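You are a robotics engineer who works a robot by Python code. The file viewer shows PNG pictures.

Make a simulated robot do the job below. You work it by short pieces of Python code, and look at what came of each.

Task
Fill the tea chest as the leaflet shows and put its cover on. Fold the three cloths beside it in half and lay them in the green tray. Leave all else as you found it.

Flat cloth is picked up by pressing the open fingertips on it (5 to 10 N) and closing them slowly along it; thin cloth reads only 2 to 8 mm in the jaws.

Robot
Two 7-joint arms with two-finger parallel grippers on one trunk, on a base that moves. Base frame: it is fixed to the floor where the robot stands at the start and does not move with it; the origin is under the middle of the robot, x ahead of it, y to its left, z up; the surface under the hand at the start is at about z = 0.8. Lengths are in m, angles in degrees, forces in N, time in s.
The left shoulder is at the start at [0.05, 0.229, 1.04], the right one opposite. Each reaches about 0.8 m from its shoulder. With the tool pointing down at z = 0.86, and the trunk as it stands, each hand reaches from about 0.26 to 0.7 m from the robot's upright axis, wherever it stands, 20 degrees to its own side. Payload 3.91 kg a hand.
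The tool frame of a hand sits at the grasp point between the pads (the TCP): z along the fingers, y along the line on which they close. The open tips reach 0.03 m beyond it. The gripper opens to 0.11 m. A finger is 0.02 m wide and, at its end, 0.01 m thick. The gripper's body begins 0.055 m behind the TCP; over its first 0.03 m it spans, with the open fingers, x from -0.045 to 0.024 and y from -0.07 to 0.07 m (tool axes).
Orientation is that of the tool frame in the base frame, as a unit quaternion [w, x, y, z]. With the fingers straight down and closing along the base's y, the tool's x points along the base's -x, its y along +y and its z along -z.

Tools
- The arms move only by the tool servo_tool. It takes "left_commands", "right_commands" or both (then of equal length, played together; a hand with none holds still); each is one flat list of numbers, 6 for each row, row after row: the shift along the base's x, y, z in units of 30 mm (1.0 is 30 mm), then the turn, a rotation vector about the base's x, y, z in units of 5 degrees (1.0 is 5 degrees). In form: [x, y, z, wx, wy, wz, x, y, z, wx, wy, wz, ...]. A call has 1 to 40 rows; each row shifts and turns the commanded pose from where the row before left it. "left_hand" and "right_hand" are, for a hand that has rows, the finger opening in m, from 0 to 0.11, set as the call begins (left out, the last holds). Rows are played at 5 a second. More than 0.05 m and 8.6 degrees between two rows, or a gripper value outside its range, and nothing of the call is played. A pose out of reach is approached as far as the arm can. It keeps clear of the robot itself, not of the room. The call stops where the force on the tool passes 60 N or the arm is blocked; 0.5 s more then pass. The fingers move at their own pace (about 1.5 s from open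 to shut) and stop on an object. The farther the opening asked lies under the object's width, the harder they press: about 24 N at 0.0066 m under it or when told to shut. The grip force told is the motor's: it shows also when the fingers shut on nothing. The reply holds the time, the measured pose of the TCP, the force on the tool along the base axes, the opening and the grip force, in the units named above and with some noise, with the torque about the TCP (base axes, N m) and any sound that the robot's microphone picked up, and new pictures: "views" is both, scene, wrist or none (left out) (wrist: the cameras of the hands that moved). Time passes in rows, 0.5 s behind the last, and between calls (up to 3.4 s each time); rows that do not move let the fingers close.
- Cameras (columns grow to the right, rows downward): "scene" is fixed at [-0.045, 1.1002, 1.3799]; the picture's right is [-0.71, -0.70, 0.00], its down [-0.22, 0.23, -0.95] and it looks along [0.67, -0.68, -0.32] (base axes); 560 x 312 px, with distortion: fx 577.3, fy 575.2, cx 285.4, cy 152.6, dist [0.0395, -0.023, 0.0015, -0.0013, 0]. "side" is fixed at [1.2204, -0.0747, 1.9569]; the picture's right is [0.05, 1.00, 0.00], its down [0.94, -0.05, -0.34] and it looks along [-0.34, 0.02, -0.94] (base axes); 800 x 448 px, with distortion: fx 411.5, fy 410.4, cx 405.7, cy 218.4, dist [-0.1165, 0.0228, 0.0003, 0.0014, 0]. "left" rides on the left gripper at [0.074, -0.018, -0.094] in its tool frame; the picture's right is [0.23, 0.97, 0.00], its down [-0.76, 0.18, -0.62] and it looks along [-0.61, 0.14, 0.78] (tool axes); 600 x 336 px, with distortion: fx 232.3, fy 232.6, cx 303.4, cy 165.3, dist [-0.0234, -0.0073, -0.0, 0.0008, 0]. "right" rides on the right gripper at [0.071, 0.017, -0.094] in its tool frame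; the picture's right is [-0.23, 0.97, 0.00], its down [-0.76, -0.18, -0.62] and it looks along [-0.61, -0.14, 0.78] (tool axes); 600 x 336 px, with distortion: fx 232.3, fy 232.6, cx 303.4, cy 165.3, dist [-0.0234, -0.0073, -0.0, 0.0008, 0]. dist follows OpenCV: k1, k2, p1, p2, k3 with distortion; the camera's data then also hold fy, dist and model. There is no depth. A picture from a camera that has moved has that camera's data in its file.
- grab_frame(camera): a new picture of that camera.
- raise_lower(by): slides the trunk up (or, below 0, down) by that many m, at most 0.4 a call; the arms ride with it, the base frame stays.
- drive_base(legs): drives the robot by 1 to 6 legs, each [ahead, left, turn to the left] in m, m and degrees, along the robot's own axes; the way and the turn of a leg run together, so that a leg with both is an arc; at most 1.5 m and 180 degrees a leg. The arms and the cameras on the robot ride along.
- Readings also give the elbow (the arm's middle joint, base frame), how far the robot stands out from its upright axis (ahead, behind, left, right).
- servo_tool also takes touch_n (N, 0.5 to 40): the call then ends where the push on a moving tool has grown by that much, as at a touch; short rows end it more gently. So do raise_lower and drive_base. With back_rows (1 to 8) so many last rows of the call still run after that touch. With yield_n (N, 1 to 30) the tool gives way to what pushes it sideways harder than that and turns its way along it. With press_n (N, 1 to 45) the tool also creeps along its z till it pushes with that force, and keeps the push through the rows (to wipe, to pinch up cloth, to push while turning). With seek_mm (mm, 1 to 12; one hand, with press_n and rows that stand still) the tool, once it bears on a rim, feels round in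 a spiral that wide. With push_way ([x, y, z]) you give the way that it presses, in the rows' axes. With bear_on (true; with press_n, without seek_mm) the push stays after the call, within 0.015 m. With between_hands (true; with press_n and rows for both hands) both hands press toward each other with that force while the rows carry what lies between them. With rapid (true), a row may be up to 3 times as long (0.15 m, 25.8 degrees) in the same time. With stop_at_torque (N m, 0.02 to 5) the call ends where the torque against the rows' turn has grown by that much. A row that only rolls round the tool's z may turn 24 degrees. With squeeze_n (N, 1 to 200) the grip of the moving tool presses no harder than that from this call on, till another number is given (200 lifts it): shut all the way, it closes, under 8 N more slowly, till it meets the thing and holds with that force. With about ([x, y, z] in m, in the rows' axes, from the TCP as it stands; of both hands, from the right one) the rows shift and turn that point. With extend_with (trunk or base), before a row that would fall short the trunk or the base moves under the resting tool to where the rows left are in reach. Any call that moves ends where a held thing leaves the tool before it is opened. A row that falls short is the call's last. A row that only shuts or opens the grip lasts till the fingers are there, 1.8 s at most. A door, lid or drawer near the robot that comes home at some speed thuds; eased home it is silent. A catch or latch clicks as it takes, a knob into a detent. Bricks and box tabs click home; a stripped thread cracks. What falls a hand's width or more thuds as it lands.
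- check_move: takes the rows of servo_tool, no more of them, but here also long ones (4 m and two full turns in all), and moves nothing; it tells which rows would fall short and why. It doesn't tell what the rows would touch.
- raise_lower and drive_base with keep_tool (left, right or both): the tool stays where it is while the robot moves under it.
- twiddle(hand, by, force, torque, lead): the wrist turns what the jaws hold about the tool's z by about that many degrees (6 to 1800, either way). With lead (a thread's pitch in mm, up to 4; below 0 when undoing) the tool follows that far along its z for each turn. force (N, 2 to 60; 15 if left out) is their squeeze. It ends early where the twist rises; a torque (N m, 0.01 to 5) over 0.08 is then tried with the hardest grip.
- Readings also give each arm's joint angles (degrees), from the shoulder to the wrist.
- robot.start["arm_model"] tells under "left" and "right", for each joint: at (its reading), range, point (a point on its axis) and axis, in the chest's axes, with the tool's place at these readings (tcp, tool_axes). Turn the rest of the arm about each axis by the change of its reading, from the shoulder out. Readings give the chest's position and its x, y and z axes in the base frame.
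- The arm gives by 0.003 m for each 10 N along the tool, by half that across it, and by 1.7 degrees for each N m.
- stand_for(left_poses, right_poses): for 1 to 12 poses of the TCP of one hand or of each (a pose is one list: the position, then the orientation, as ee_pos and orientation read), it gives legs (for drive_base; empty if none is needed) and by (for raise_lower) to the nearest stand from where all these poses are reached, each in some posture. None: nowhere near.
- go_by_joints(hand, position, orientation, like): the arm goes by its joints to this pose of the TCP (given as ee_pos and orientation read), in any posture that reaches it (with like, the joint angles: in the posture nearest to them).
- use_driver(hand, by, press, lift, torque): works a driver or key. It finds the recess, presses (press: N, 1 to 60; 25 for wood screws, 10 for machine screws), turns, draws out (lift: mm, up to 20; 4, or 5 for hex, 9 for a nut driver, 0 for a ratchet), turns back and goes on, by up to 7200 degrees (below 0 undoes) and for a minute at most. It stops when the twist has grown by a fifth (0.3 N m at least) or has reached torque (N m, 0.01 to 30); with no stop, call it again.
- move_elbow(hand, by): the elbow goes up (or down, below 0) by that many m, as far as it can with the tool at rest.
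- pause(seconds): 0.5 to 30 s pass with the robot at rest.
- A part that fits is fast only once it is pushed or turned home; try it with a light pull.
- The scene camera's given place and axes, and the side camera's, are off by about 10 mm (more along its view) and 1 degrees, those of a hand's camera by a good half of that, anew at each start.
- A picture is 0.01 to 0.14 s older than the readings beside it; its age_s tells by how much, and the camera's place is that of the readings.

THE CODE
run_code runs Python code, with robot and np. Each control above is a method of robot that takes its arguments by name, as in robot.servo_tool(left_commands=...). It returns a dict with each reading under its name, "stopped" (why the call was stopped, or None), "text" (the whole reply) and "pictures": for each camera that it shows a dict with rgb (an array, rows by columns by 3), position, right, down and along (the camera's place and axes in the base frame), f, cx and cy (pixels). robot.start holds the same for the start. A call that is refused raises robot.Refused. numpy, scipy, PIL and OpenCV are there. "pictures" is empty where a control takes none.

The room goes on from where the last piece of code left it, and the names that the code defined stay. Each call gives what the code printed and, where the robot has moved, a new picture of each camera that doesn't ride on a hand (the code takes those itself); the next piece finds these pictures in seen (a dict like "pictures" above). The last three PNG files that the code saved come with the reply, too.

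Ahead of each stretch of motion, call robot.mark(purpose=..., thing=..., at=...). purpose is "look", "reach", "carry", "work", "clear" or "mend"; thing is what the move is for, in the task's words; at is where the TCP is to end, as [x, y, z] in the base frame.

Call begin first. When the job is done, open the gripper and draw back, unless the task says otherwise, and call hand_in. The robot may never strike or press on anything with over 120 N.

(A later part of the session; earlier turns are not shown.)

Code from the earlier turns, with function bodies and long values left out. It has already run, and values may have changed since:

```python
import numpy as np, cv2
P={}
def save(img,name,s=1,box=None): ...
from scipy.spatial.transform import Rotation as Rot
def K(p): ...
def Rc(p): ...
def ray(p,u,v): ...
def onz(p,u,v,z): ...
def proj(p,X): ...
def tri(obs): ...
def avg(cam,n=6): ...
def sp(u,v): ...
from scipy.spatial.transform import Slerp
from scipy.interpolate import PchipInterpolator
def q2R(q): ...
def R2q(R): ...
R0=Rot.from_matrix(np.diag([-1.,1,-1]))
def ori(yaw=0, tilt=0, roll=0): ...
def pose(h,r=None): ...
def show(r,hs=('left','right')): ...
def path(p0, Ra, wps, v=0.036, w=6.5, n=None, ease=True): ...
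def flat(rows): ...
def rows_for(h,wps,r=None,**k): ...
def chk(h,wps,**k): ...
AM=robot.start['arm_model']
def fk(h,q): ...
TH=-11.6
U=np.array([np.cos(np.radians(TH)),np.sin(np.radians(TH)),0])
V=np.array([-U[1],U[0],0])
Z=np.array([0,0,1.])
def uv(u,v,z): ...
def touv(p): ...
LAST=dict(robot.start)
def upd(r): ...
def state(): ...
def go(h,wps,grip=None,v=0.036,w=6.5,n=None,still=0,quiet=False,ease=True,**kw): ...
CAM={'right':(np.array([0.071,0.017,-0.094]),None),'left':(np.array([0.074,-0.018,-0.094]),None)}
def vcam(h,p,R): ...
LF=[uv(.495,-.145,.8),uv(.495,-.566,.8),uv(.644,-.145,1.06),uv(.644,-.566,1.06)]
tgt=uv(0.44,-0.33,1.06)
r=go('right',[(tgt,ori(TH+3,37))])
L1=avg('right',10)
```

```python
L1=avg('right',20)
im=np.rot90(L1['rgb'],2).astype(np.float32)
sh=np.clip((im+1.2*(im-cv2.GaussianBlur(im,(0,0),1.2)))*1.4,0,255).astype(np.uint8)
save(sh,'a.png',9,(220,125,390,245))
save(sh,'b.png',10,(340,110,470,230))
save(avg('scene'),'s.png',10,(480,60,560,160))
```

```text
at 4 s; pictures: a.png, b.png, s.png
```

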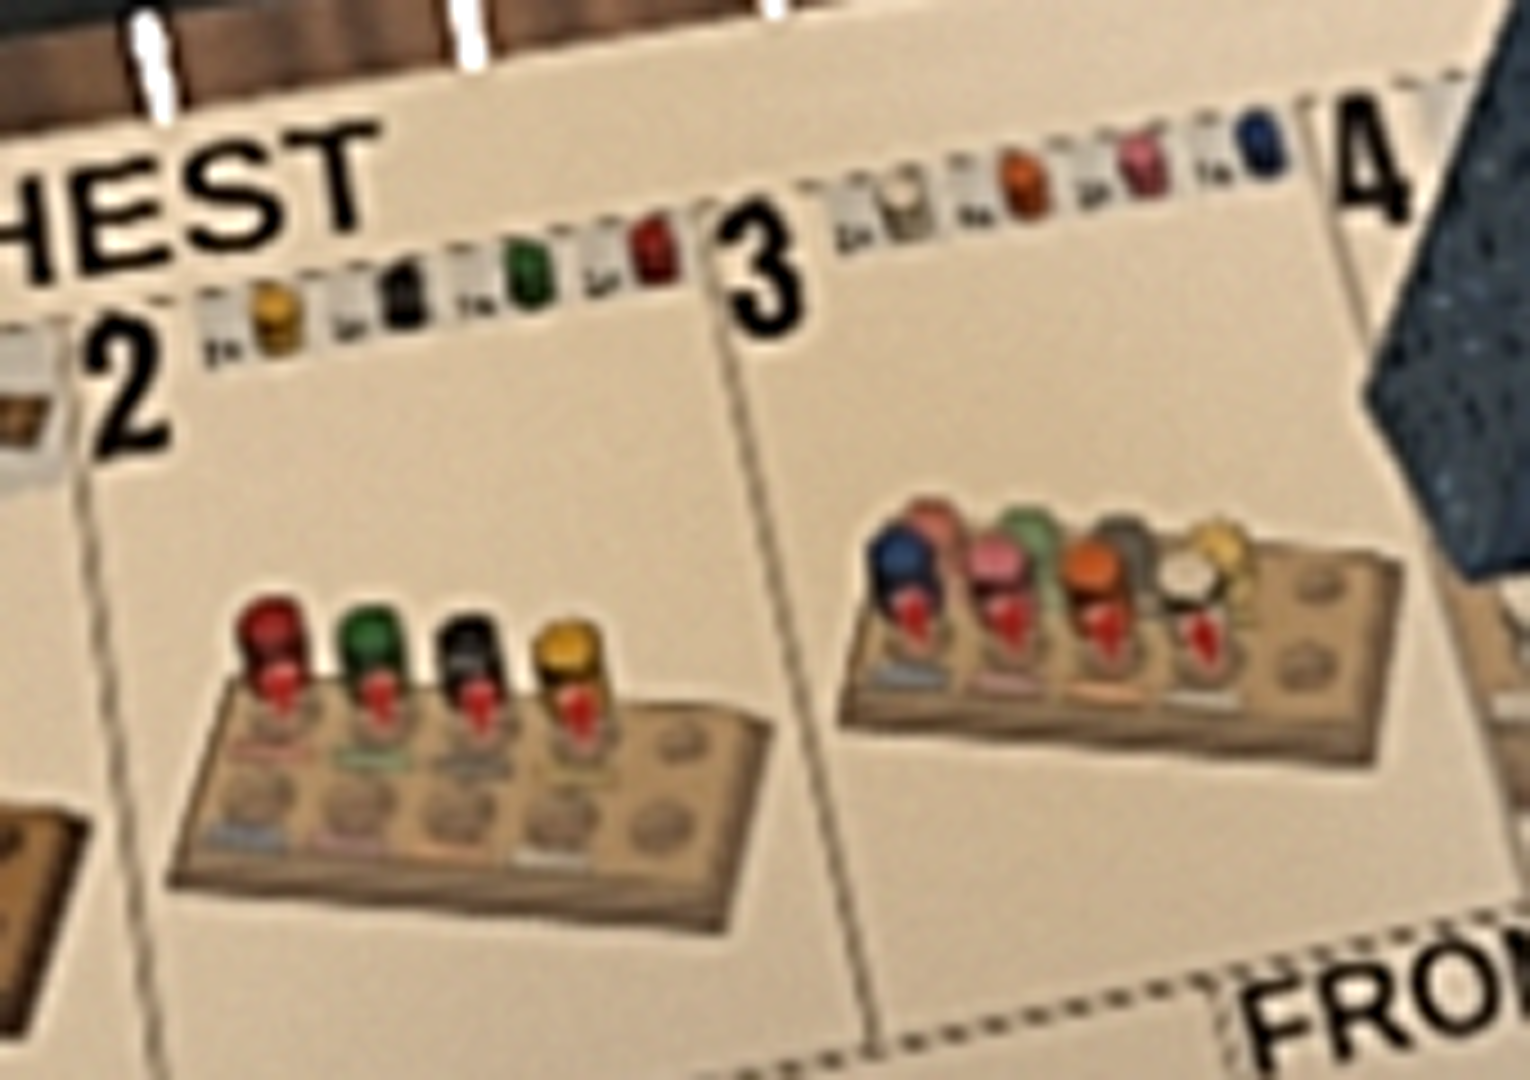

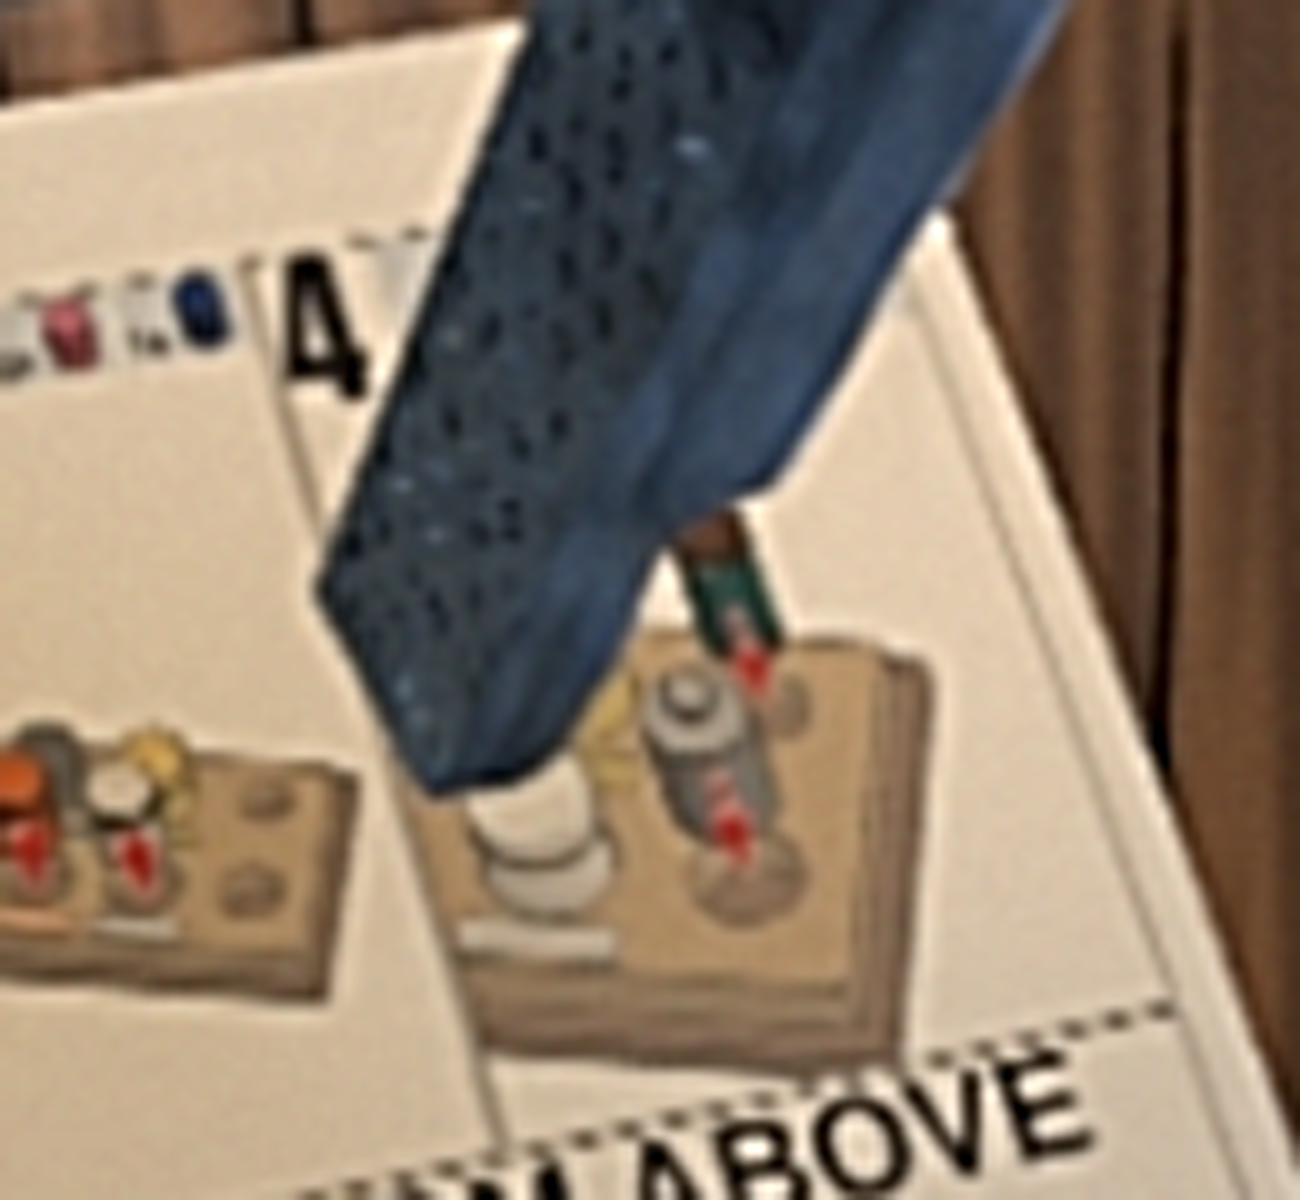

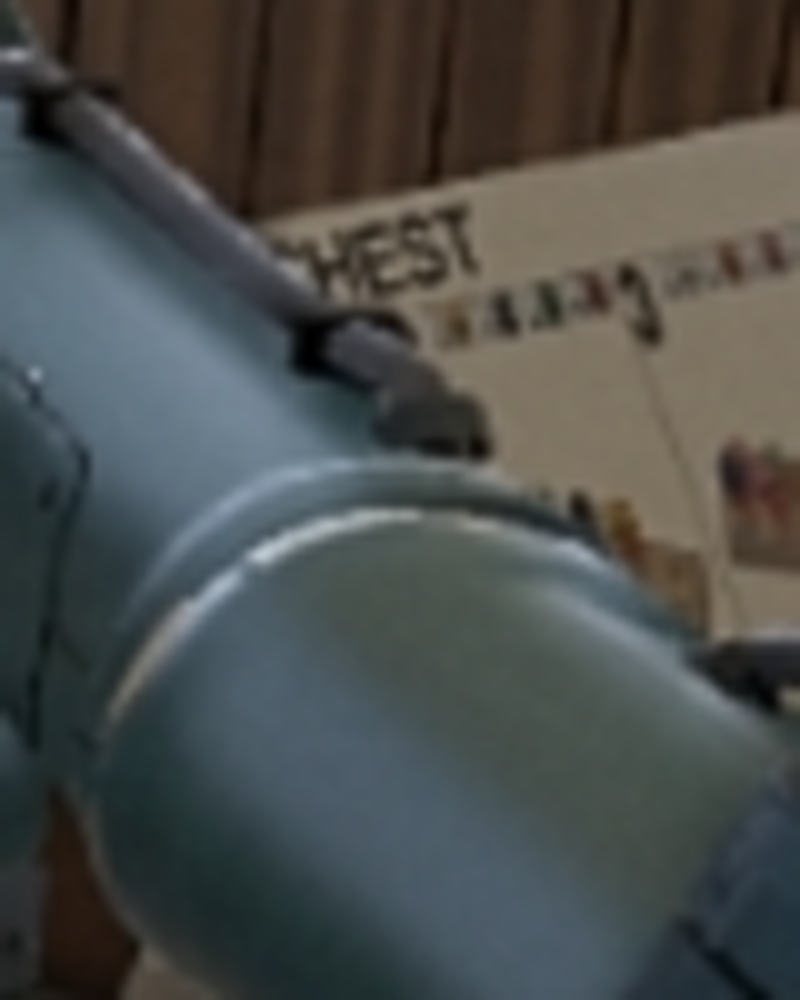

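```python
S=avg('side',10)
save(np.clip(S['rgb']*1.6,0,255).astype(np.uint8),'a.png',8,(340,0,490,130))
for z in(.7,.8,.9,1.0): print('trunk',z,onz(S,410,21,z),onz(S,365,5,z),onz(S,453,5,z))
for z in(.3,.4,.5): print('knee',z,onz(S,378,70,z),onz(S,442,70,z))
print('foot',onz(S,440,110,0.05))
def PZ(p,R): return [float(x) for x in p]+R2q(R)
for tl in (0,30):
    r=robot.stand_for(left_poses=[PZ(uv(1.0,0.68,0.86),ori(TH,tl)),PZ(uv(1.0,0.48,0.86),ori(TH,tl)),PZ(uv(1.0,0.29,0.84),ori(TH,tl)),PZ(uv(0.91,0.18,0.84),ori(TH,tl))])
    print(tl,r['text'])
    r=robot.stand_for(right_poses=[PZ(uv(1.075,-0.27,0.85),ori(TH,tl))])
    print(tl,r['text'])
    r=robot.stand_for(right_poses=[PZ(uv(.916,-0.41,0.9),ori(TH,tl))])
    print(tl,r['text'])
save(np.clip(S['rgb']*1.6,0,255).astype(np.uint8),'b.png',9,(450,195,630,340))
```

```text
trunk 0.7 [-0.0748  0.0079  0.7   ] [-0.1766 -0.1736  0.7   ] [-0.1578  0.191   0.7   ]
trunk 0.8 [0.0282 0.0013 0.8   ] [-0.0655 -0.1657  0.8   ] [-0.0481  0.1699  0.8   ]
trunk 0.9 [ 0.1313 -0.0052  0.9   ] [ 0.0457 -0.1578  0.9   ] [0.0615 0.1487 0.9   ]
trunk 1.0 [ 0.2343 -0.0118  1.    ] [ 0.1568 -0.15    1.    ] [0.1712 0.1276 1.    ]
knee 0.3 [-0.1645 -0.1434  0.3   ] [-0.1482  0.176   0.3   ]
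knee 0.4 [-0.0809 -0.1393  0.4   ] [-0.0656  0.1609  0.4   ]
knee 0.5 [ 0.0027 -0.1351  0.5   ] [0.017  0.1458 0.5   ]
foot [-0.08    0.1794  0.05  ]
0 legs: None
by: None
0 legs: [[0.6, -1.05, 0.0], [0.0, 0.0, 90.0]]
by: 0.0
0 legs: [[0.15, -0.3, 0.0], [0.0, 0.0, 60.0]]
by: 0.0
30 legs: [[0.3, 0.45, 0.0], [0.0, 0.0, -90.0]]
by: 0.0
30 legs: [[0.15, -0.3, 0.0], [0.0, 0.0, 60.0]]
by: 0.0
30 legs: [[0.225, -0.15, 0.0]]
by: 0.0
at 4 s; pictures: scene, side, a.png, b.png
```

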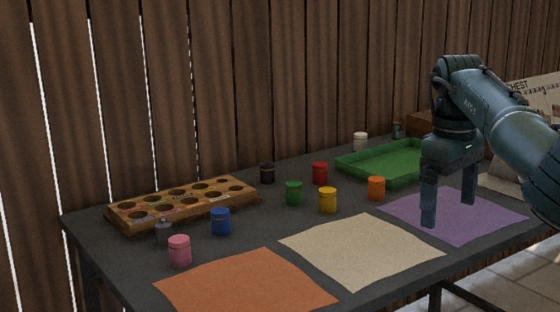

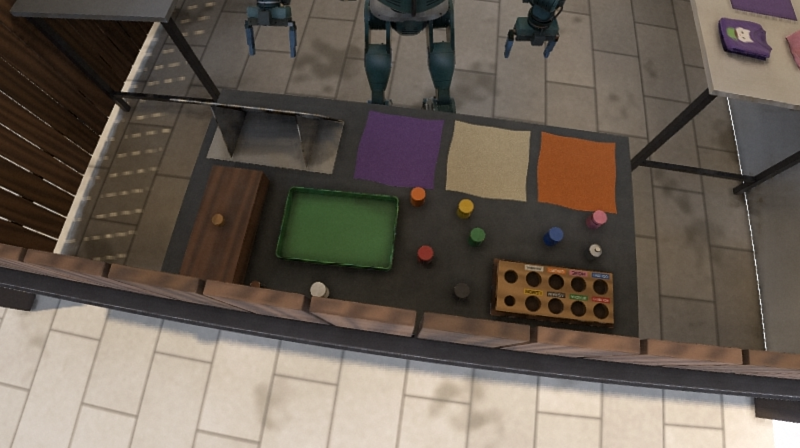

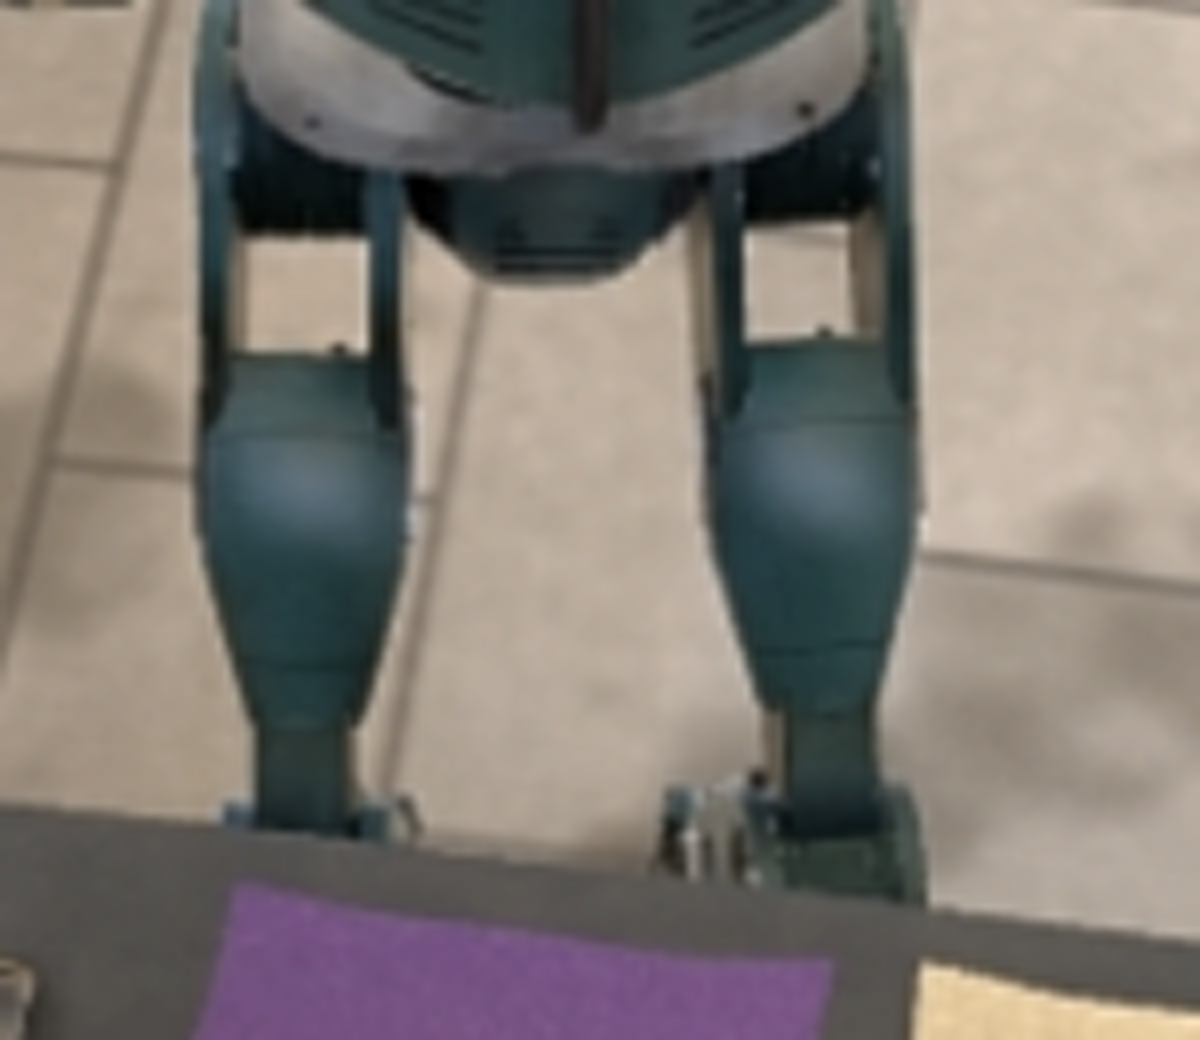

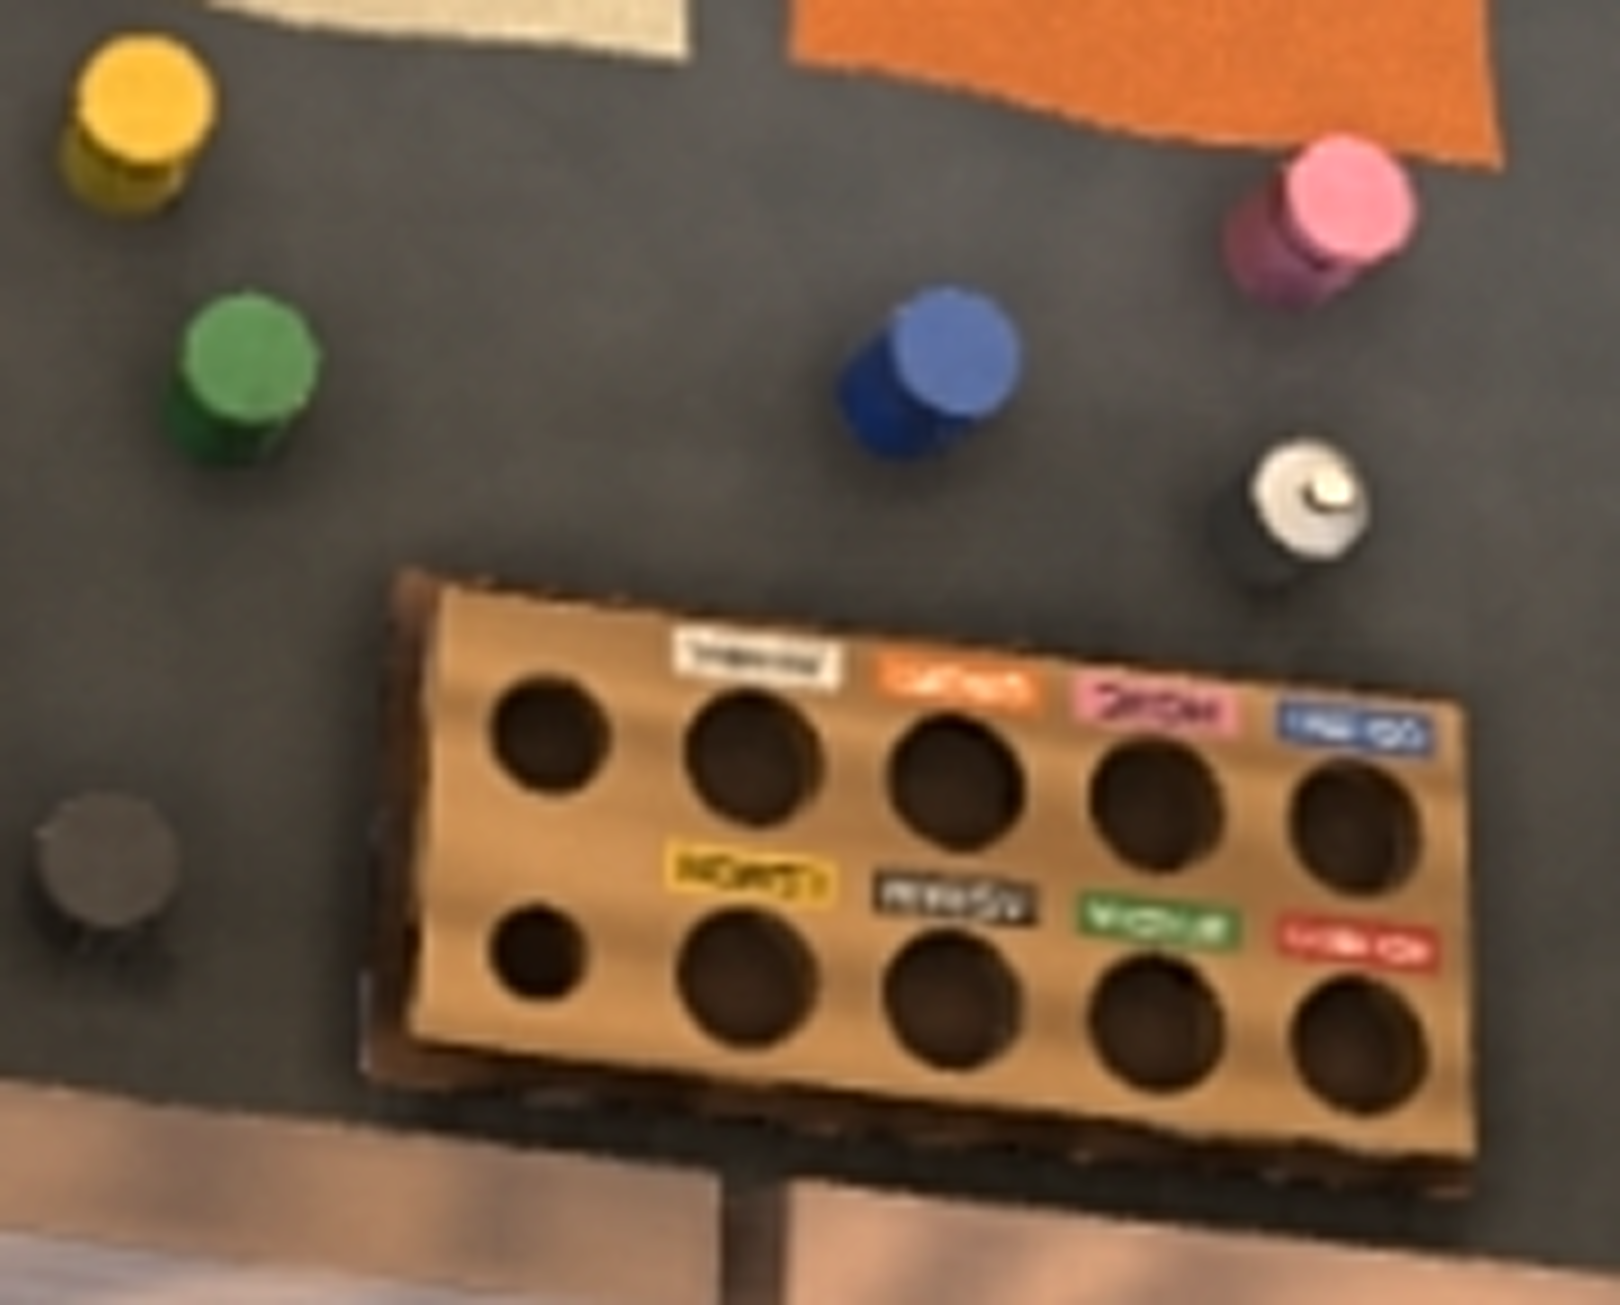

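```python
from scipy.optimize import least_squares
def z3(u,v): return ((u+.5)/3-.5,(v+.5)/3-.5)
def z2(u,v): return ((u+.5)/2-.5,(v+.5)/2-.5)
def r3(u,v): a,b=z3(u,v); return (599-a,335-b)
def b9(u,v): return (450+(u+.5)/9-.5,195+(v+.5)/9-.5)
IM={'side':P['side'],'scene':P['scene'],'r0':P['right'],'l0':P['left'],'r1':L1}
OBS={
'p1':dict(side=sp(660,122),scene=z3(1590,654),r0=r3(1359,849)),
'p2':dict(side=sp(881,151),scene=z3(1374,742),r0=r3(684,884),l0=z2(251,170)),
'p3':dict(side=sp(850,357),scene=z3(1126,624),r0=r3(751,402),r1=r3(112,946)),
'p4':dict(side=sp(612,322),scene=z3(1335,557)),
'c1':dict(side=sp(917,152),scene=z3(1341,763),r0=r3(585,901),l0=z2(305,183)),
'c2':dict(side=sp(1142,184),scene=z3(1059,880),l0=z2(621,299)),
'c3':dict(side=b9(690,62),scene=z3(832,722),r0=r3(266,426)),
'c4':dict(side=sp(888,358),scene=z3(1096,637),r0=r3(690,409),r1=r3(57,959)),
'o1':dict(side=sp(1176,185),scene=z3(1017,903),l0=z2(661,309)),
'o3':dict(side=b9(1504,168),scene=z3(456,853)),
'o4':dict(side=b9(790,58),scene=z3(794,739),r0=r3(207,435)),
'blue':dict(side=b9(955,352),scene=z3(660,631),r0=r3(192,257)),
'pink':dict(side=b9(1350,198),scene=z3(537,715)),
'yellow':dict(side=b9(146,98),scene=z3(982,569),r1=r3(24,840)),
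'green':dict(side=b9(250,356),scene=z3(881,551),r1=r3(72,785)),
'black':dict(side=b9(107,858),scene=z3(801,493),r1=r3(247,686)),
'red':dict(side=sp(826,549),scene=z3(960,492),r1=r3(298,707)),
'orange':dict(side=sp(804,372),scene=z3(1129,537),r1=r3(196,825)),
'white':dict(side=sp(505,658),scene=z3(1081,401)),
'timer':dict(side=sp(315,647),scene=z3(1190,368)),
'knob':dict(side=sp(202,447),r0=r3(1568,68)),
'inf':dict(side=b9(1328,490),scene=z3(490,657)),
'hb':dict(side=b9(1355,826),scene=z3(413,645),r0=r3(140,194)),
'hp':dict(side=b9(1157,804),scene=z3(493,623),r0=r3(214,188)),
'ho':dict(side=b9(956,781),scene=z3(567,602)),
'hw':dict(side=b9(753,758),scene=z3(639,582)),
'hi':dict(side=b9(549,735),scene=z3(707,565)),
'hr':dict(side=b9(1358,1043),scene=z3(379,616),r0=r3(186,153)),
'hg':dict(side=b9(1156,1022),scene=z3(457,596)),
'hk':dict(side=b9(952,999),scene=z3(530,576)),
'hy':dict(side=b9(747,977),scene=z3(601,558)),
'ht':dict(side=b9(538,952),scene=z3(667,542)),
}
def adj(p,x,Rb=None):
    c=dict(p);dR=Rot.from_rotvec(x[3:6]).as_matrix()
    M=Rc(p);c['position']=p['position']+M@x[:3];c['right'],c['down'],c['along']=(M@dR).T;return c
names=list(OBS);X0=np.array([tri([(IM[c],*o) for c,o in OBS[n].items()])[0] for n in names])
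cid={'side':0,'scene':1,'r0':2,'r1':2,'l0':3}
sig=np.array([[.007,.007,.012,.012,.012,.012]]*2+[[.004,.004,.006,.007,.007,.007]]*2)
def res(x):
    cs=x[:24].reshape(4,6);zz=x[24:27];X=x[27:].reshape(-1,3);out=[(cs/sig).ravel()]
    C={k:adj(IM[k],cs[cid[k]]) for k in IM}
    for i,n in enumerate(names):
        for c,o in OBS[n].items(): out.append((proj(C[c],X[i])[0]-o)/0.7)
        if len(n)==2 and n[1].isdigit(): out.append([(X[i,2]-zz[0])/.001])
        elif len(n)==2: out.append([(X[i,2]-zz[1])/.0005])
        elif n in('blue','pink','yellow','green','black','red','orange','white'): out.append([(X[i,2]-zz[2])/.0005])
    return np.concatenate(out)
s=least_squares(res,np.r_[np.zeros(24),.8,.83,.85,X0.ravel()],loss='soft_l1')
cs=s.x[:24].reshape(4,6);print(cs,s.x[24:27],np.sqrt(np.mean(s.fun**2)))
PT={n:s.x[27:].reshape(-1,3)[i] for i,n in enumerate(names)}
for n in names: print(n,PT[n],touv(PT[n]))
CAL={'side':cs[0],'scene':cs[1],'right':cs[2],'left':cs[3]}
SS=adj(S,CAL['side']);ZT=s.x[24]
for a in [sp(215,58),sp(1435,202),sp(1465,780),sp(35,600),sp(582,153),sp(547,312),sp(170,264)]: print(touv(onz(SS,*a,ZT)))
for z in(.7,.8,.9,1.0): print('trunk',z,onz(SS,410,21,z))
```

```text
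[[-0.0021  0.0095 -0.0035 -0.0007  0.0018 -0.0141]
 [-0.0003  0.0047  0.005  -0.0016 -0.0105  0.0161]
 [ 0.0004 -0.0017 -0.0106  0.0006  0.0136  0.0049]
 [-0.0017  0.0141 -0.0004 -0.0084 -0.0025  0.0043]] [0.7942 0.8268 0.8453] 0.49564047346465795
p1 [ 0.4284 -0.1601  0.7941] [ 0.4519 -0.0707  0.7941]
p2 [0.4748 0.085  0.7947] [0.448  0.1788 0.7947]
p3 [0.724  0.0347 0.7946] [0.7023 0.1796 0.7946]
p4 [ 0.6755 -0.2103  0.794 ] [ 0.704  -0.0702  0.794 ]
c1 [0.4774 0.1216 0.7935] [0.4432 0.2151 0.7935]
c2 [0.5247 0.3701 0.7942] [0.4396 0.468  0.7942]
c3 [0.7748 0.3191 0.7944] [0.6948 0.4684 0.7944]
c4 [0.7265 0.0709 0.7944] [0.6974 0.2156 0.7944]
o1 [0.5271 0.4066 0.7942] [0.4346 0.5043 0.7942]
o3 [0.8228 0.603  0.7938] [0.6848 0.7561 0.7938]
o4 [0.7762 0.3543 0.7942] [0.6891 0.5031 0.7942]
blue [0.8985 0.3733 0.8452] [0.8051 0.5463 0.8452]
pink [0.8519 0.516  0.8454] [0.7308 0.6768 0.8454]
yellow [0.8033 0.1204 0.8454] [0.7627 0.2795 0.8454]
green [0.8914 0.1455 0.8452] [0.8439 0.3218 0.8452]
black [1.0479 0.0884 0.8451] [1.0087 0.2973 0.8451]
red [ 0.9392 -0.0053  0.8453] [0.9211 0.1837 0.8453]
orange [ 0.76   -0.0169  0.8453] [0.7479 0.1363 0.8453]
white [ 1.032  -0.3018  0.8453] [ 1.0716 -0.0881  0.8453]
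timer [ 1.0175 -0.4779  0.8486] [ 1.0928 -0.2636  0.8486]
knob [ 0.8358 -0.5851  0.8924] [ 0.9364 -0.4051  0.8924]
inf [0.9497 0.4878 0.849 ] [0.8322 0.6688 0.849 ]
hb [1.0545 0.488  0.8267] [0.9348 0.6901 0.8267]
hp [1.0432 0.4246 0.8268] [0.9366 0.6257 0.8268]
ho [1.0334 0.3607 0.8268] [0.9398 0.5611 0.8268]
hw [1.023  0.2963 0.8268] [0.9425 0.496  0.8268]
hi [1.0122 0.2326 0.8267] [0.9448 0.4314 0.8267]
hr [1.1219 0.4774 0.8268] [1.003  0.6932 0.8268]
hg [1.1113 0.4131 0.8267] [1.0055 0.6281 0.8267]
hk [1.101  0.3491 0.8268] [1.0083 0.5634 0.8268]
hy [1.0904 0.2849 0.8268] [1.0108 0.4984 0.8268]
ht [1.0794 0.2213 0.8267] [1.0129 0.4339 0.8267]
[ 0.4426 -0.6066  0.7942]
[0.3992 0.8027 0.7942]
[1.0359 0.8213 0.7942]
[ 1.0941 -0.5828  0.7942]
[ 0.5068 -0.1473  0.7942]
[ 0.7033 -0.1408  0.7942]
[ 0.712  -0.5651  0.7942]
trunk 0.7 [-0.0638 -0.0031  0.7   ]
trunk 0.8 [ 0.0392 -0.009   0.8   ]
trunk 0.9 [ 0.1422 -0.0149  0.9   ]
trunk 1.0 [ 0.2451 -0.0208  1.    ]
at 4 s; pictures: none, as the robot has not moved
```

```python
TH=-9.6
U=np.array([np.cos(np.radians(TH)),np.sin(np.radians(TH)),0]);V=np.array([-U[1],U[0],0])
for n in names: print(n,touv(PT[n]),end='; ')
print()
for a in [sp(215,58),sp(1435,202),sp(1465,780),sp(35,600),sp(582,153),sp(547,312),sp(170,264)]: print(touv(onz(SS,*a,ZT)))
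import time
t0=time.time()
for x in (0.86,0.90,0.94,0.98,1.02):
  for y in (0.0,0.15):
    r=robot.stand_for(left_poses=[PZ([x,y+0.23,0.86],ori(0,0))],right_poses=[PZ([x,y-0.23,0.86],ori(0,0))])
    lg=r.get('legs'); print(x,y,lg,r.get('by'), touv([lg[0][0],lg[0][1],0]) if lg else '',round(time.time()-t0))
```

```text
p1 [ 0.4491 -0.0864  0.7941]; p2 [0.454  0.163  0.7947]; p3 [0.7081 0.155  0.7946]; p4 [ 0.7011 -0.0947  0.794 ]; c1 [0.4505 0.1995 0.7935]; c2 [0.4556 0.4524 0.7942]; c3 [0.7108 0.4439 0.7944]; c4 [0.7045 0.1911 0.7944]; o1 [0.4519 0.4889 0.7942]; o3 [0.7108 0.7318 0.7938]; o4 [0.7063 0.4788 0.7942]; blue [0.8236 0.5179 0.8452]; pink [0.754  0.6509 0.8454]; yellow [0.772  0.2527 0.8454]; green [0.8546 0.2921 0.8452]; black [1.0185 0.2619 0.8451]; red [0.9269 0.1514 0.8453]; orange [0.7522 0.1101 0.8453]; white [ 1.0679 -0.1255  0.8453]; timer [ 1.0829 -0.3016  0.8486]; knob [ 0.9217 -0.4375  0.8924]; inf [0.8551 0.6393 0.849 ]; hb [0.9583 0.6571 0.8267]; hp [0.9578 0.5926 0.8268]; ho [0.9588 0.528  0.8268]; hw [0.9593 0.4628 0.8268]; hi [0.9593 0.3982 0.8267]; hr [1.0266 0.6578 0.8268]; hg [1.0268 0.5926 0.8267]; hk [1.0274 0.5279 0.8268]; hy [1.0276 0.4628 0.8268]; ht [1.0274 0.3982 0.8267]; 
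[ 0.4212 -0.6217  0.7942]
[0.427  0.7882 0.7942]
[1.0639 0.7846 0.7942]
[ 1.0731 -0.6206  0.7942]
[ 0.5014 -0.1649  0.7942]
[ 0.6979 -0.1653  0.7942]
[ 0.6919 -0.5896  0.7942]
0.86 0.0 [[0.3, 0.225, 0.0]] 0.0 [0.2583 0.2719 0.    ] 0
0.86 0.15 [[0.3, 0.225, 0.0]] 0.0 [0.2583 0.2719 0.    ] 0
0.9 0.0 None None  0
0.9 0.15 [[0.3, 0.225, 0.0]] 0.0 [0.2583 0.2719 0.    ] 1
0.94 0.0 None None  1
0.94 0.15 None None  1
0.98 0.0 None None  1
0.98 0.15 None None  1
1.02 0.0 None None  1
1.02 0.15 None None  1
at 4 s; pictures: scene, side
```

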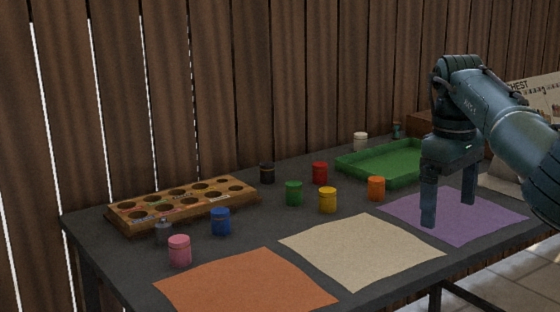

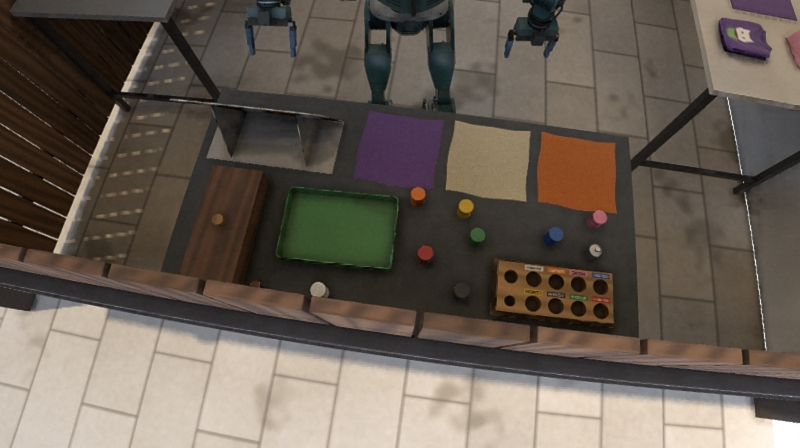

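```python
from collections import defaultdict
got=defaultdict(set)
for hd in (-60,-45,-30,-15,0,15,30,45,60):
    Rz=Rot.from_euler('z',hd,degrees=True)
    for u0 in (0.2,0.23,0.26,0.29,0.32):
        for v0 in (0.0,0.08,0.16,0.24,0.32,0.4):
            c=uv(u0,v0,0)
            L=[PZ(c+Rz.apply([0.62,0.23,1.0]),ori(hd,0)),PZ(c+Rz.apply([0.05,0.79,1.0]),ori(hd+90,0))]
            Rr=[PZ(c+Rz.apply([0.62,-0.23,1.0]),ori(hd,0)),PZ(c+Rz.apply([0.05,-0.79,1.0]),ori(hd-90,0))]
            r=robot.stand_for(left_poses=L[:1] if hd>0 else L,right_poses=Rr[:1] if hd<0 else Rr)
            lg=r.get('legs')
            if lg:
                t=sum(l[2] for l in lg); got[(t,r['by'])].add(tuple(np.round(touv([lg[0][0],lg[0][1],0])[:2],3)))
for k in sorted(got): print(k,sorted(got[k])[-4:])
```

```text
(-30.0, 0.1) [(np.float64(0.209), np.float64(0.111)), (np.float64(0.222), np.float64(0.038)), (np.float64(0.233), np.float64(0.42)), (np.float64(0.246), np.float64(0.346))]
(-15.0, 0.1) [(np.float64(0.233), np.float64(0.42)), (np.float64(0.246), np.float64(0.346)), (np.float64(0.258), np.float64(0.272)), (np.float64(0.271), np.float64(0.198))]
(0.0, 0.1) [(np.float64(0.233), np.float64(0.42)), (np.float64(0.258), np.float64(0.272))]
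(15.0, 0.1) [(np.float64(0.222), np.float64(0.038)), (np.float64(0.233), np.float64(0.42))]
(60.0, 0.1) [(np.float64(0.197), np.float64(0.185))]
at 4 s; pictures: scene, side
```

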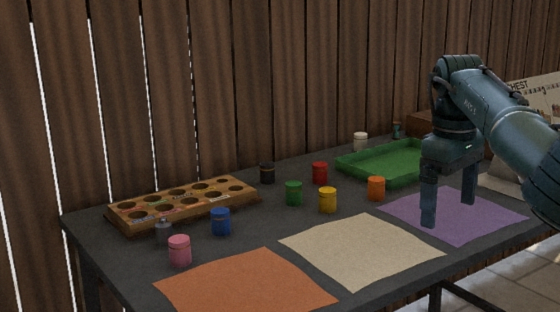

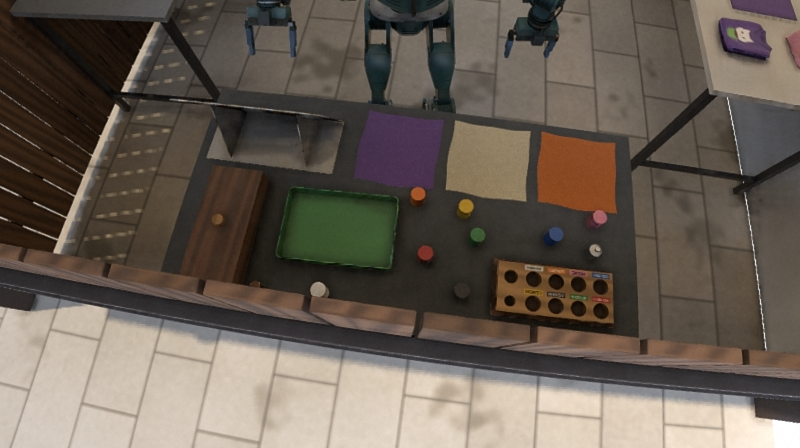

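```python
def relchk(h,stand,hd,dz,seq):
    # emulate from the present base: seq of (world pos, R)
    b=LAST['robot x, y, heading'];cp=np.array(LAST['chest position']);ax=np.array(LAST['chest axes'])
    hd0=np.degrees(np.arctan2(ax[0][1],ax[0][0]))
    Rz=Rot.from_euler('z',hd0-hd,degrees=True)
    p,R=pose(h);rows=[]
    for q,Q in seq:
        q2=Rz.apply(np.array(q)-stand*[1,1,0])+cp*[1,1,0]-[0,0,dz];Q2=Rz*Q
        rows.append(np.r_[(q2-p)/.03,(Q2*R.inv()).as_rotvec(degrees=True)/5]);p,R=q2,Q2
    print(robot.check_move(**{h+'_commands':flat(np.array(rows))})['text'])
def shoulder(h,stand,hd): return stand*[1,1,0]+Rot.from_euler('z',hd,degrees=True).apply([.05,.229 if h=='left' else -.229,0])
def azim(sh,p): d=np.array(p)-sh; return np.degrees(np.arctan2(d[1],d[0]))
def gpose(top,yaw,tilt,dep=0.018):
    R=ori(yaw,tilt); d=0.03-dep/2/np.cos(np.radians(tilt))
    return np.array(top)-[0,0,dep/2]-R.apply([0,0,d]),R
stA=uv(0.195,0.38,0);hdA=TH-60;shA=shoulder('left',stA,hdA);print(touv(shA))
pairs=[('yellow','hy'),('black','hk'),('green','hg'),('red','hr'),('orange','ho'),('pink','hp'),('blue','hb'),('inf','hi')]
for tilt in (20,25):
  for a,b in pairs:
    seq=[]
    for top in (PT[a],PT[b]+[0,0,.03]):
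        p,R=gpose(top,azim(shA,top),tilt)
        seq+=[(p+[0,0,.07],R),(p,R),(p+[0,0,.07],R)]
        print(round(float(np.linalg.norm(p-R.apply([0,0,.19])-shA-[0,0,1.12])),3),end=' ')
    print(a,end=': ');relchk('left',stA,hdA,0.08,seq)
for a in [(712,92),(170,20)]: print(touv(onz(SS,*a,0.8)))
```

```text
[0.4183 0.4512 0.    ]
0.344 0.543 yellow: every row is in reach
0.564 0.547 black: every row is in reach
0.402 0.558 green: every row is in reach
0.525 0.575 red: every row is in reach
0.414 0.48 orange: every row is in reach
0.33 0.491 pink: left hand would fall short: row 1, 2, 3 (row 1: joint 2 at its end (1 is at the shoulder); short by 0.062 m and 12.0 degrees; another posture of the arm reaches the last pose; with extend_with the robot looks for a place from which the rows are in reach)
0.35 0.511 blue: every row is in reach
0.412 0.477 inf: every row is in reach
0.33 0.527 yellow: every row is in reach
0.549 0.531 black: every row is in reach
0.387 0.542 green: every row is in reach
0.51 0.56 red: every row is in reach
0.4 0.464 orange: every row is in reach
0.316 0.476 pink: left hand would fall short: row 1, 2, 3 (row 1: joint 2 at its end (1 is at the shoulder); short by 0.076 m and 16.0 degrees; another posture of the arm reaches the last pose; with extend_with the robot looks for a place from which the rows are in reach)
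0.335 0.496 blue: every row is in reach
0.397 0.462 inf: every row is in reach
[0.1799 1.1327 0.8   ]
[ 0.121 -0.937  0.8  ]
at 4 s; pictures: scene, side
```

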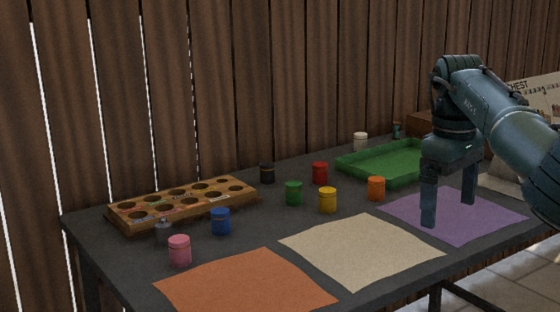

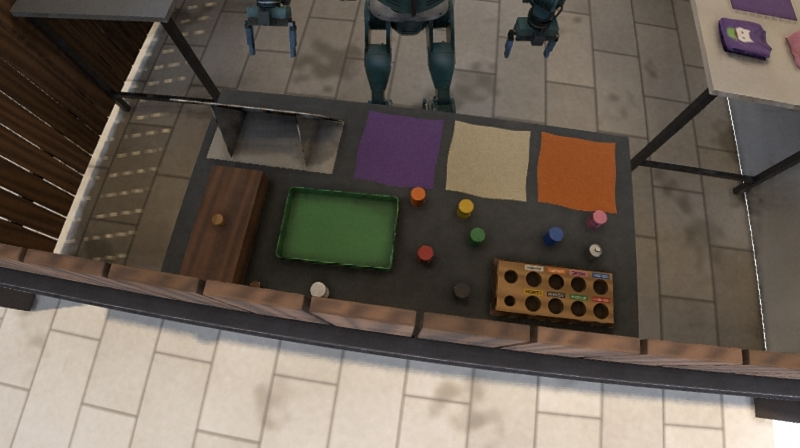

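```python
def leg_to(stand,hd):
    cp=np.array(LAST['chest position']);ax=np.array(LAST['chest axes'])
    h0=np.degrees(np.arctan2(ax[0][1],ax[0][0]));ph=hd-h0
    d=Rot.from_euler('z',-(h0+ph/2),degrees=True).apply((stand-cp)*[1,1,0])
    a=np.radians(ph)/2;k=a/np.sin(a) if abs(a)>1e-6 else 1
    return [float(d[0]*k),float(d[1]*k),float(ph)]
stA=uv(0.19,0.37,0);hdA=TH-55;shA=shoulder('left',stA,hdA);print(touv(shA),stA)
p,R=gpose(PT['yellow'],azim(shA,PT['yellow']),20)
robot.mark(purpose='reach',thing='yellow tea tin',at=p.tolist())
r=upd(robot.raise_lower(by=0.08))
lg=leg_to(stA,hdA);print(lg)
r=upd(robot.drive_base(legs=[lg]));show(r);print(r['text'])
A1=avg('left',6);save(np.rot90(A1['rgb'],2),'l.png',3)
```

```text
[0.4063 0.4604 0.    ] [0.249  0.3331 0.    ]
[0.03419513822408838, 0.4374109402210111, -64.6]
t 9.6 stopped None base [0.252, 0.3337, -65.1] chest [0.252, 0.3356, 1.1202]
  left [0.705, 0.1387, 1.095] yaw/roll/tilt [-64.9  -0.4  -0.3] F [0.1, 0.0, -0.1] T [0.01, 0.01, 0.01] w 0.11 g 0.1 elb [0.768, 0.4281, 1.2309] q [147.5, 66.3, -126.6, 112.0, 116.1, -98.5, 40.6]
  right [0.0334, -0.17, 1.1403] yaw/roll/tilt [-73.3   0.1  36.8] F [-0.3, 0.0, 0.3] T [0.03, -0.03, 0.02] w 0.11 g 0.0 elb [-0.216, 0.0631, 1.124] q [116.7, 93.5, -76.8, 125.8, -91.8, 95.0, -141.0]
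  > cut short: leg 1
clock: 9.6
left_ee_pos: [0.705, 0.1387, 1.095]
left_orientation: [-0.004, 0.537, 0.844, -0.002]
left_force: [0.1, 0.0, -0.1]
left_wrist_torque: [0.01, 0.01, 0.01]
left_width: 0.11
left_finger_force: 0.1
left_joint angles: [147.5, 66.3, -126.6, 112.0, 116.1, -98.5, 40.6]
left_elbow: [0.768, 0.4281, 1.2309]
right_ee_pos: [0.0334, -0.17, 1.1403]
right_orientation: [0.254, 0.567, 0.761, -0.188]
right_force: [-0.3, 0.0, 0.3]
right_wrist_torque: [0.03, -0.03, 0.02]
right_width: 0.11
right_finger_force: 0.0
right_joint angles: [116.7, 93.5, -76.8, 125.8, -91.8, 95.0, -141.0]
right_elbow: [-0.216, 0.0631, 1.124]
trunk travel left (down, up): [-0.34, 0.163]
robot x, y, heading: [0.252, 0.3337, -65.1]
stands out: [0.42, 0.3, 0.58, 0.6]
chest position: [0.252, 0.3356, 1.1202]
chest axes: [[0.424, -0.9057, 0.0003], [0.9057, 0.424, 0.0001], [-0.0002, 0.0002, 1.0]]
cut short: leg 1
at 10 s; pictures: scene, side, l.png
```

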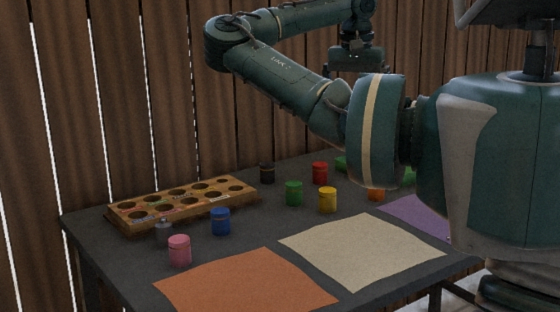

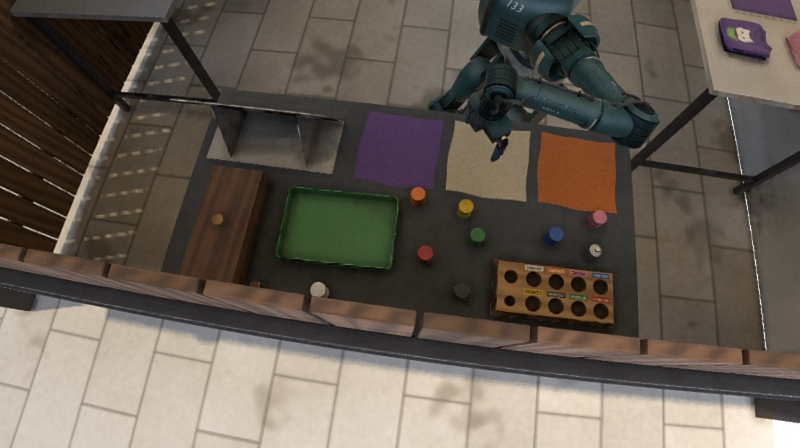

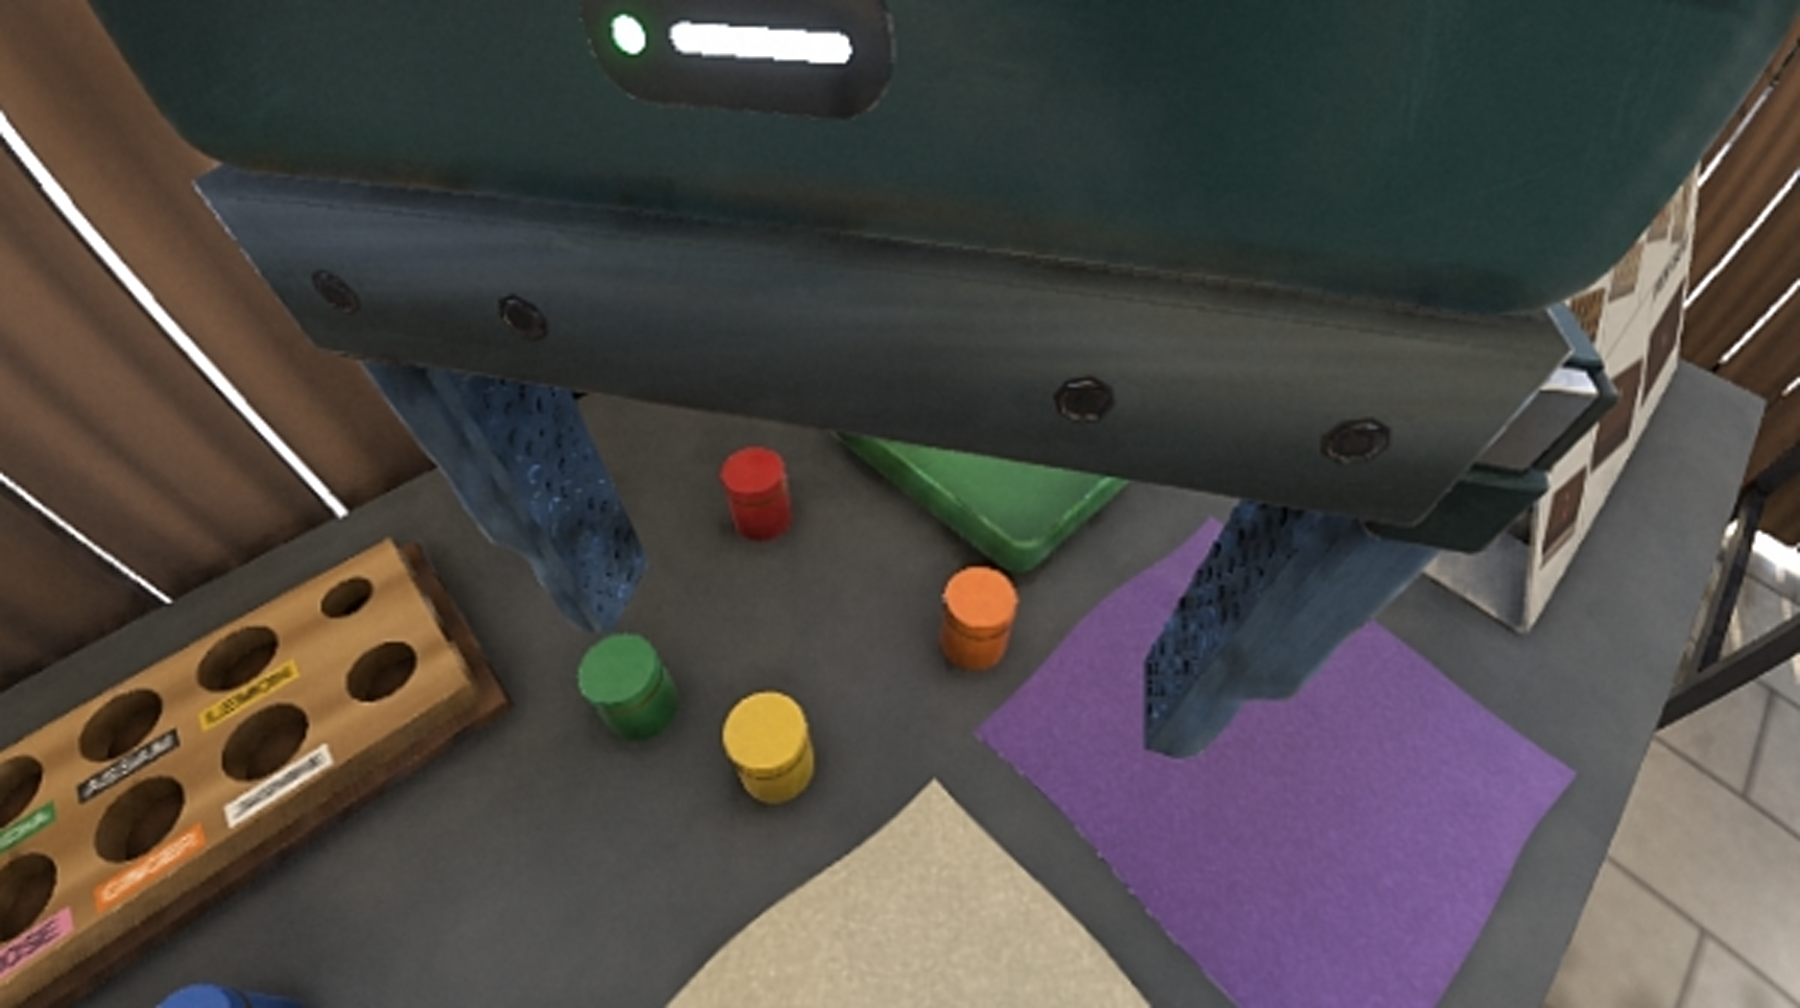

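```python
def snap(h,n=4):
    p=avg(h,n);p['tcp'],p['R']=pose(h);p['w']=LAST[h+'_width'];p['h']=h;return p
A1['tcp'],A1['R']=pose('left');A1['w']=.11;A1['h']='left'
def view(p,name='l.png',s=3,box=None,gain=1.0):
    im=np.clip(np.rot90(p['rgb'],2)*gain,0,255).astype(np.uint8);save(im,name,s,box)
shA=shoulder('left',np.array(LAST['chest position']),-64.9)
yawY=azim(shA,PT['yellow'])
p,R=gpose(PT['yellow'],yawY,20)
r=go('left',[(p-R.apply([0,0,.06]),R)],grip=0.075)
A2=snap('left');view(A2)
```

```text
t 11.7 stopped None base [0.2522, 0.3338, -65.1] chest [0.2522, 0.3355, 1.1202]
  left [0.7822, 0.1381, 0.9122] yaw/roll/tilt [-39.6  -0.4  20. ] F [0.3, 0.1, 0.0] T [-0.01, 0.03, -0.01] w 0.075 g 0.1 elb [0.7789, 0.4749, 1.1332] q [119.0, 84.2, -126.5, 122.8, 69.8, -73.3, 67.2]
  > left joints allow a turn about the tool's z of: [240.0, -100.0]
at 12 s; pictures: scene, side, l.png
```

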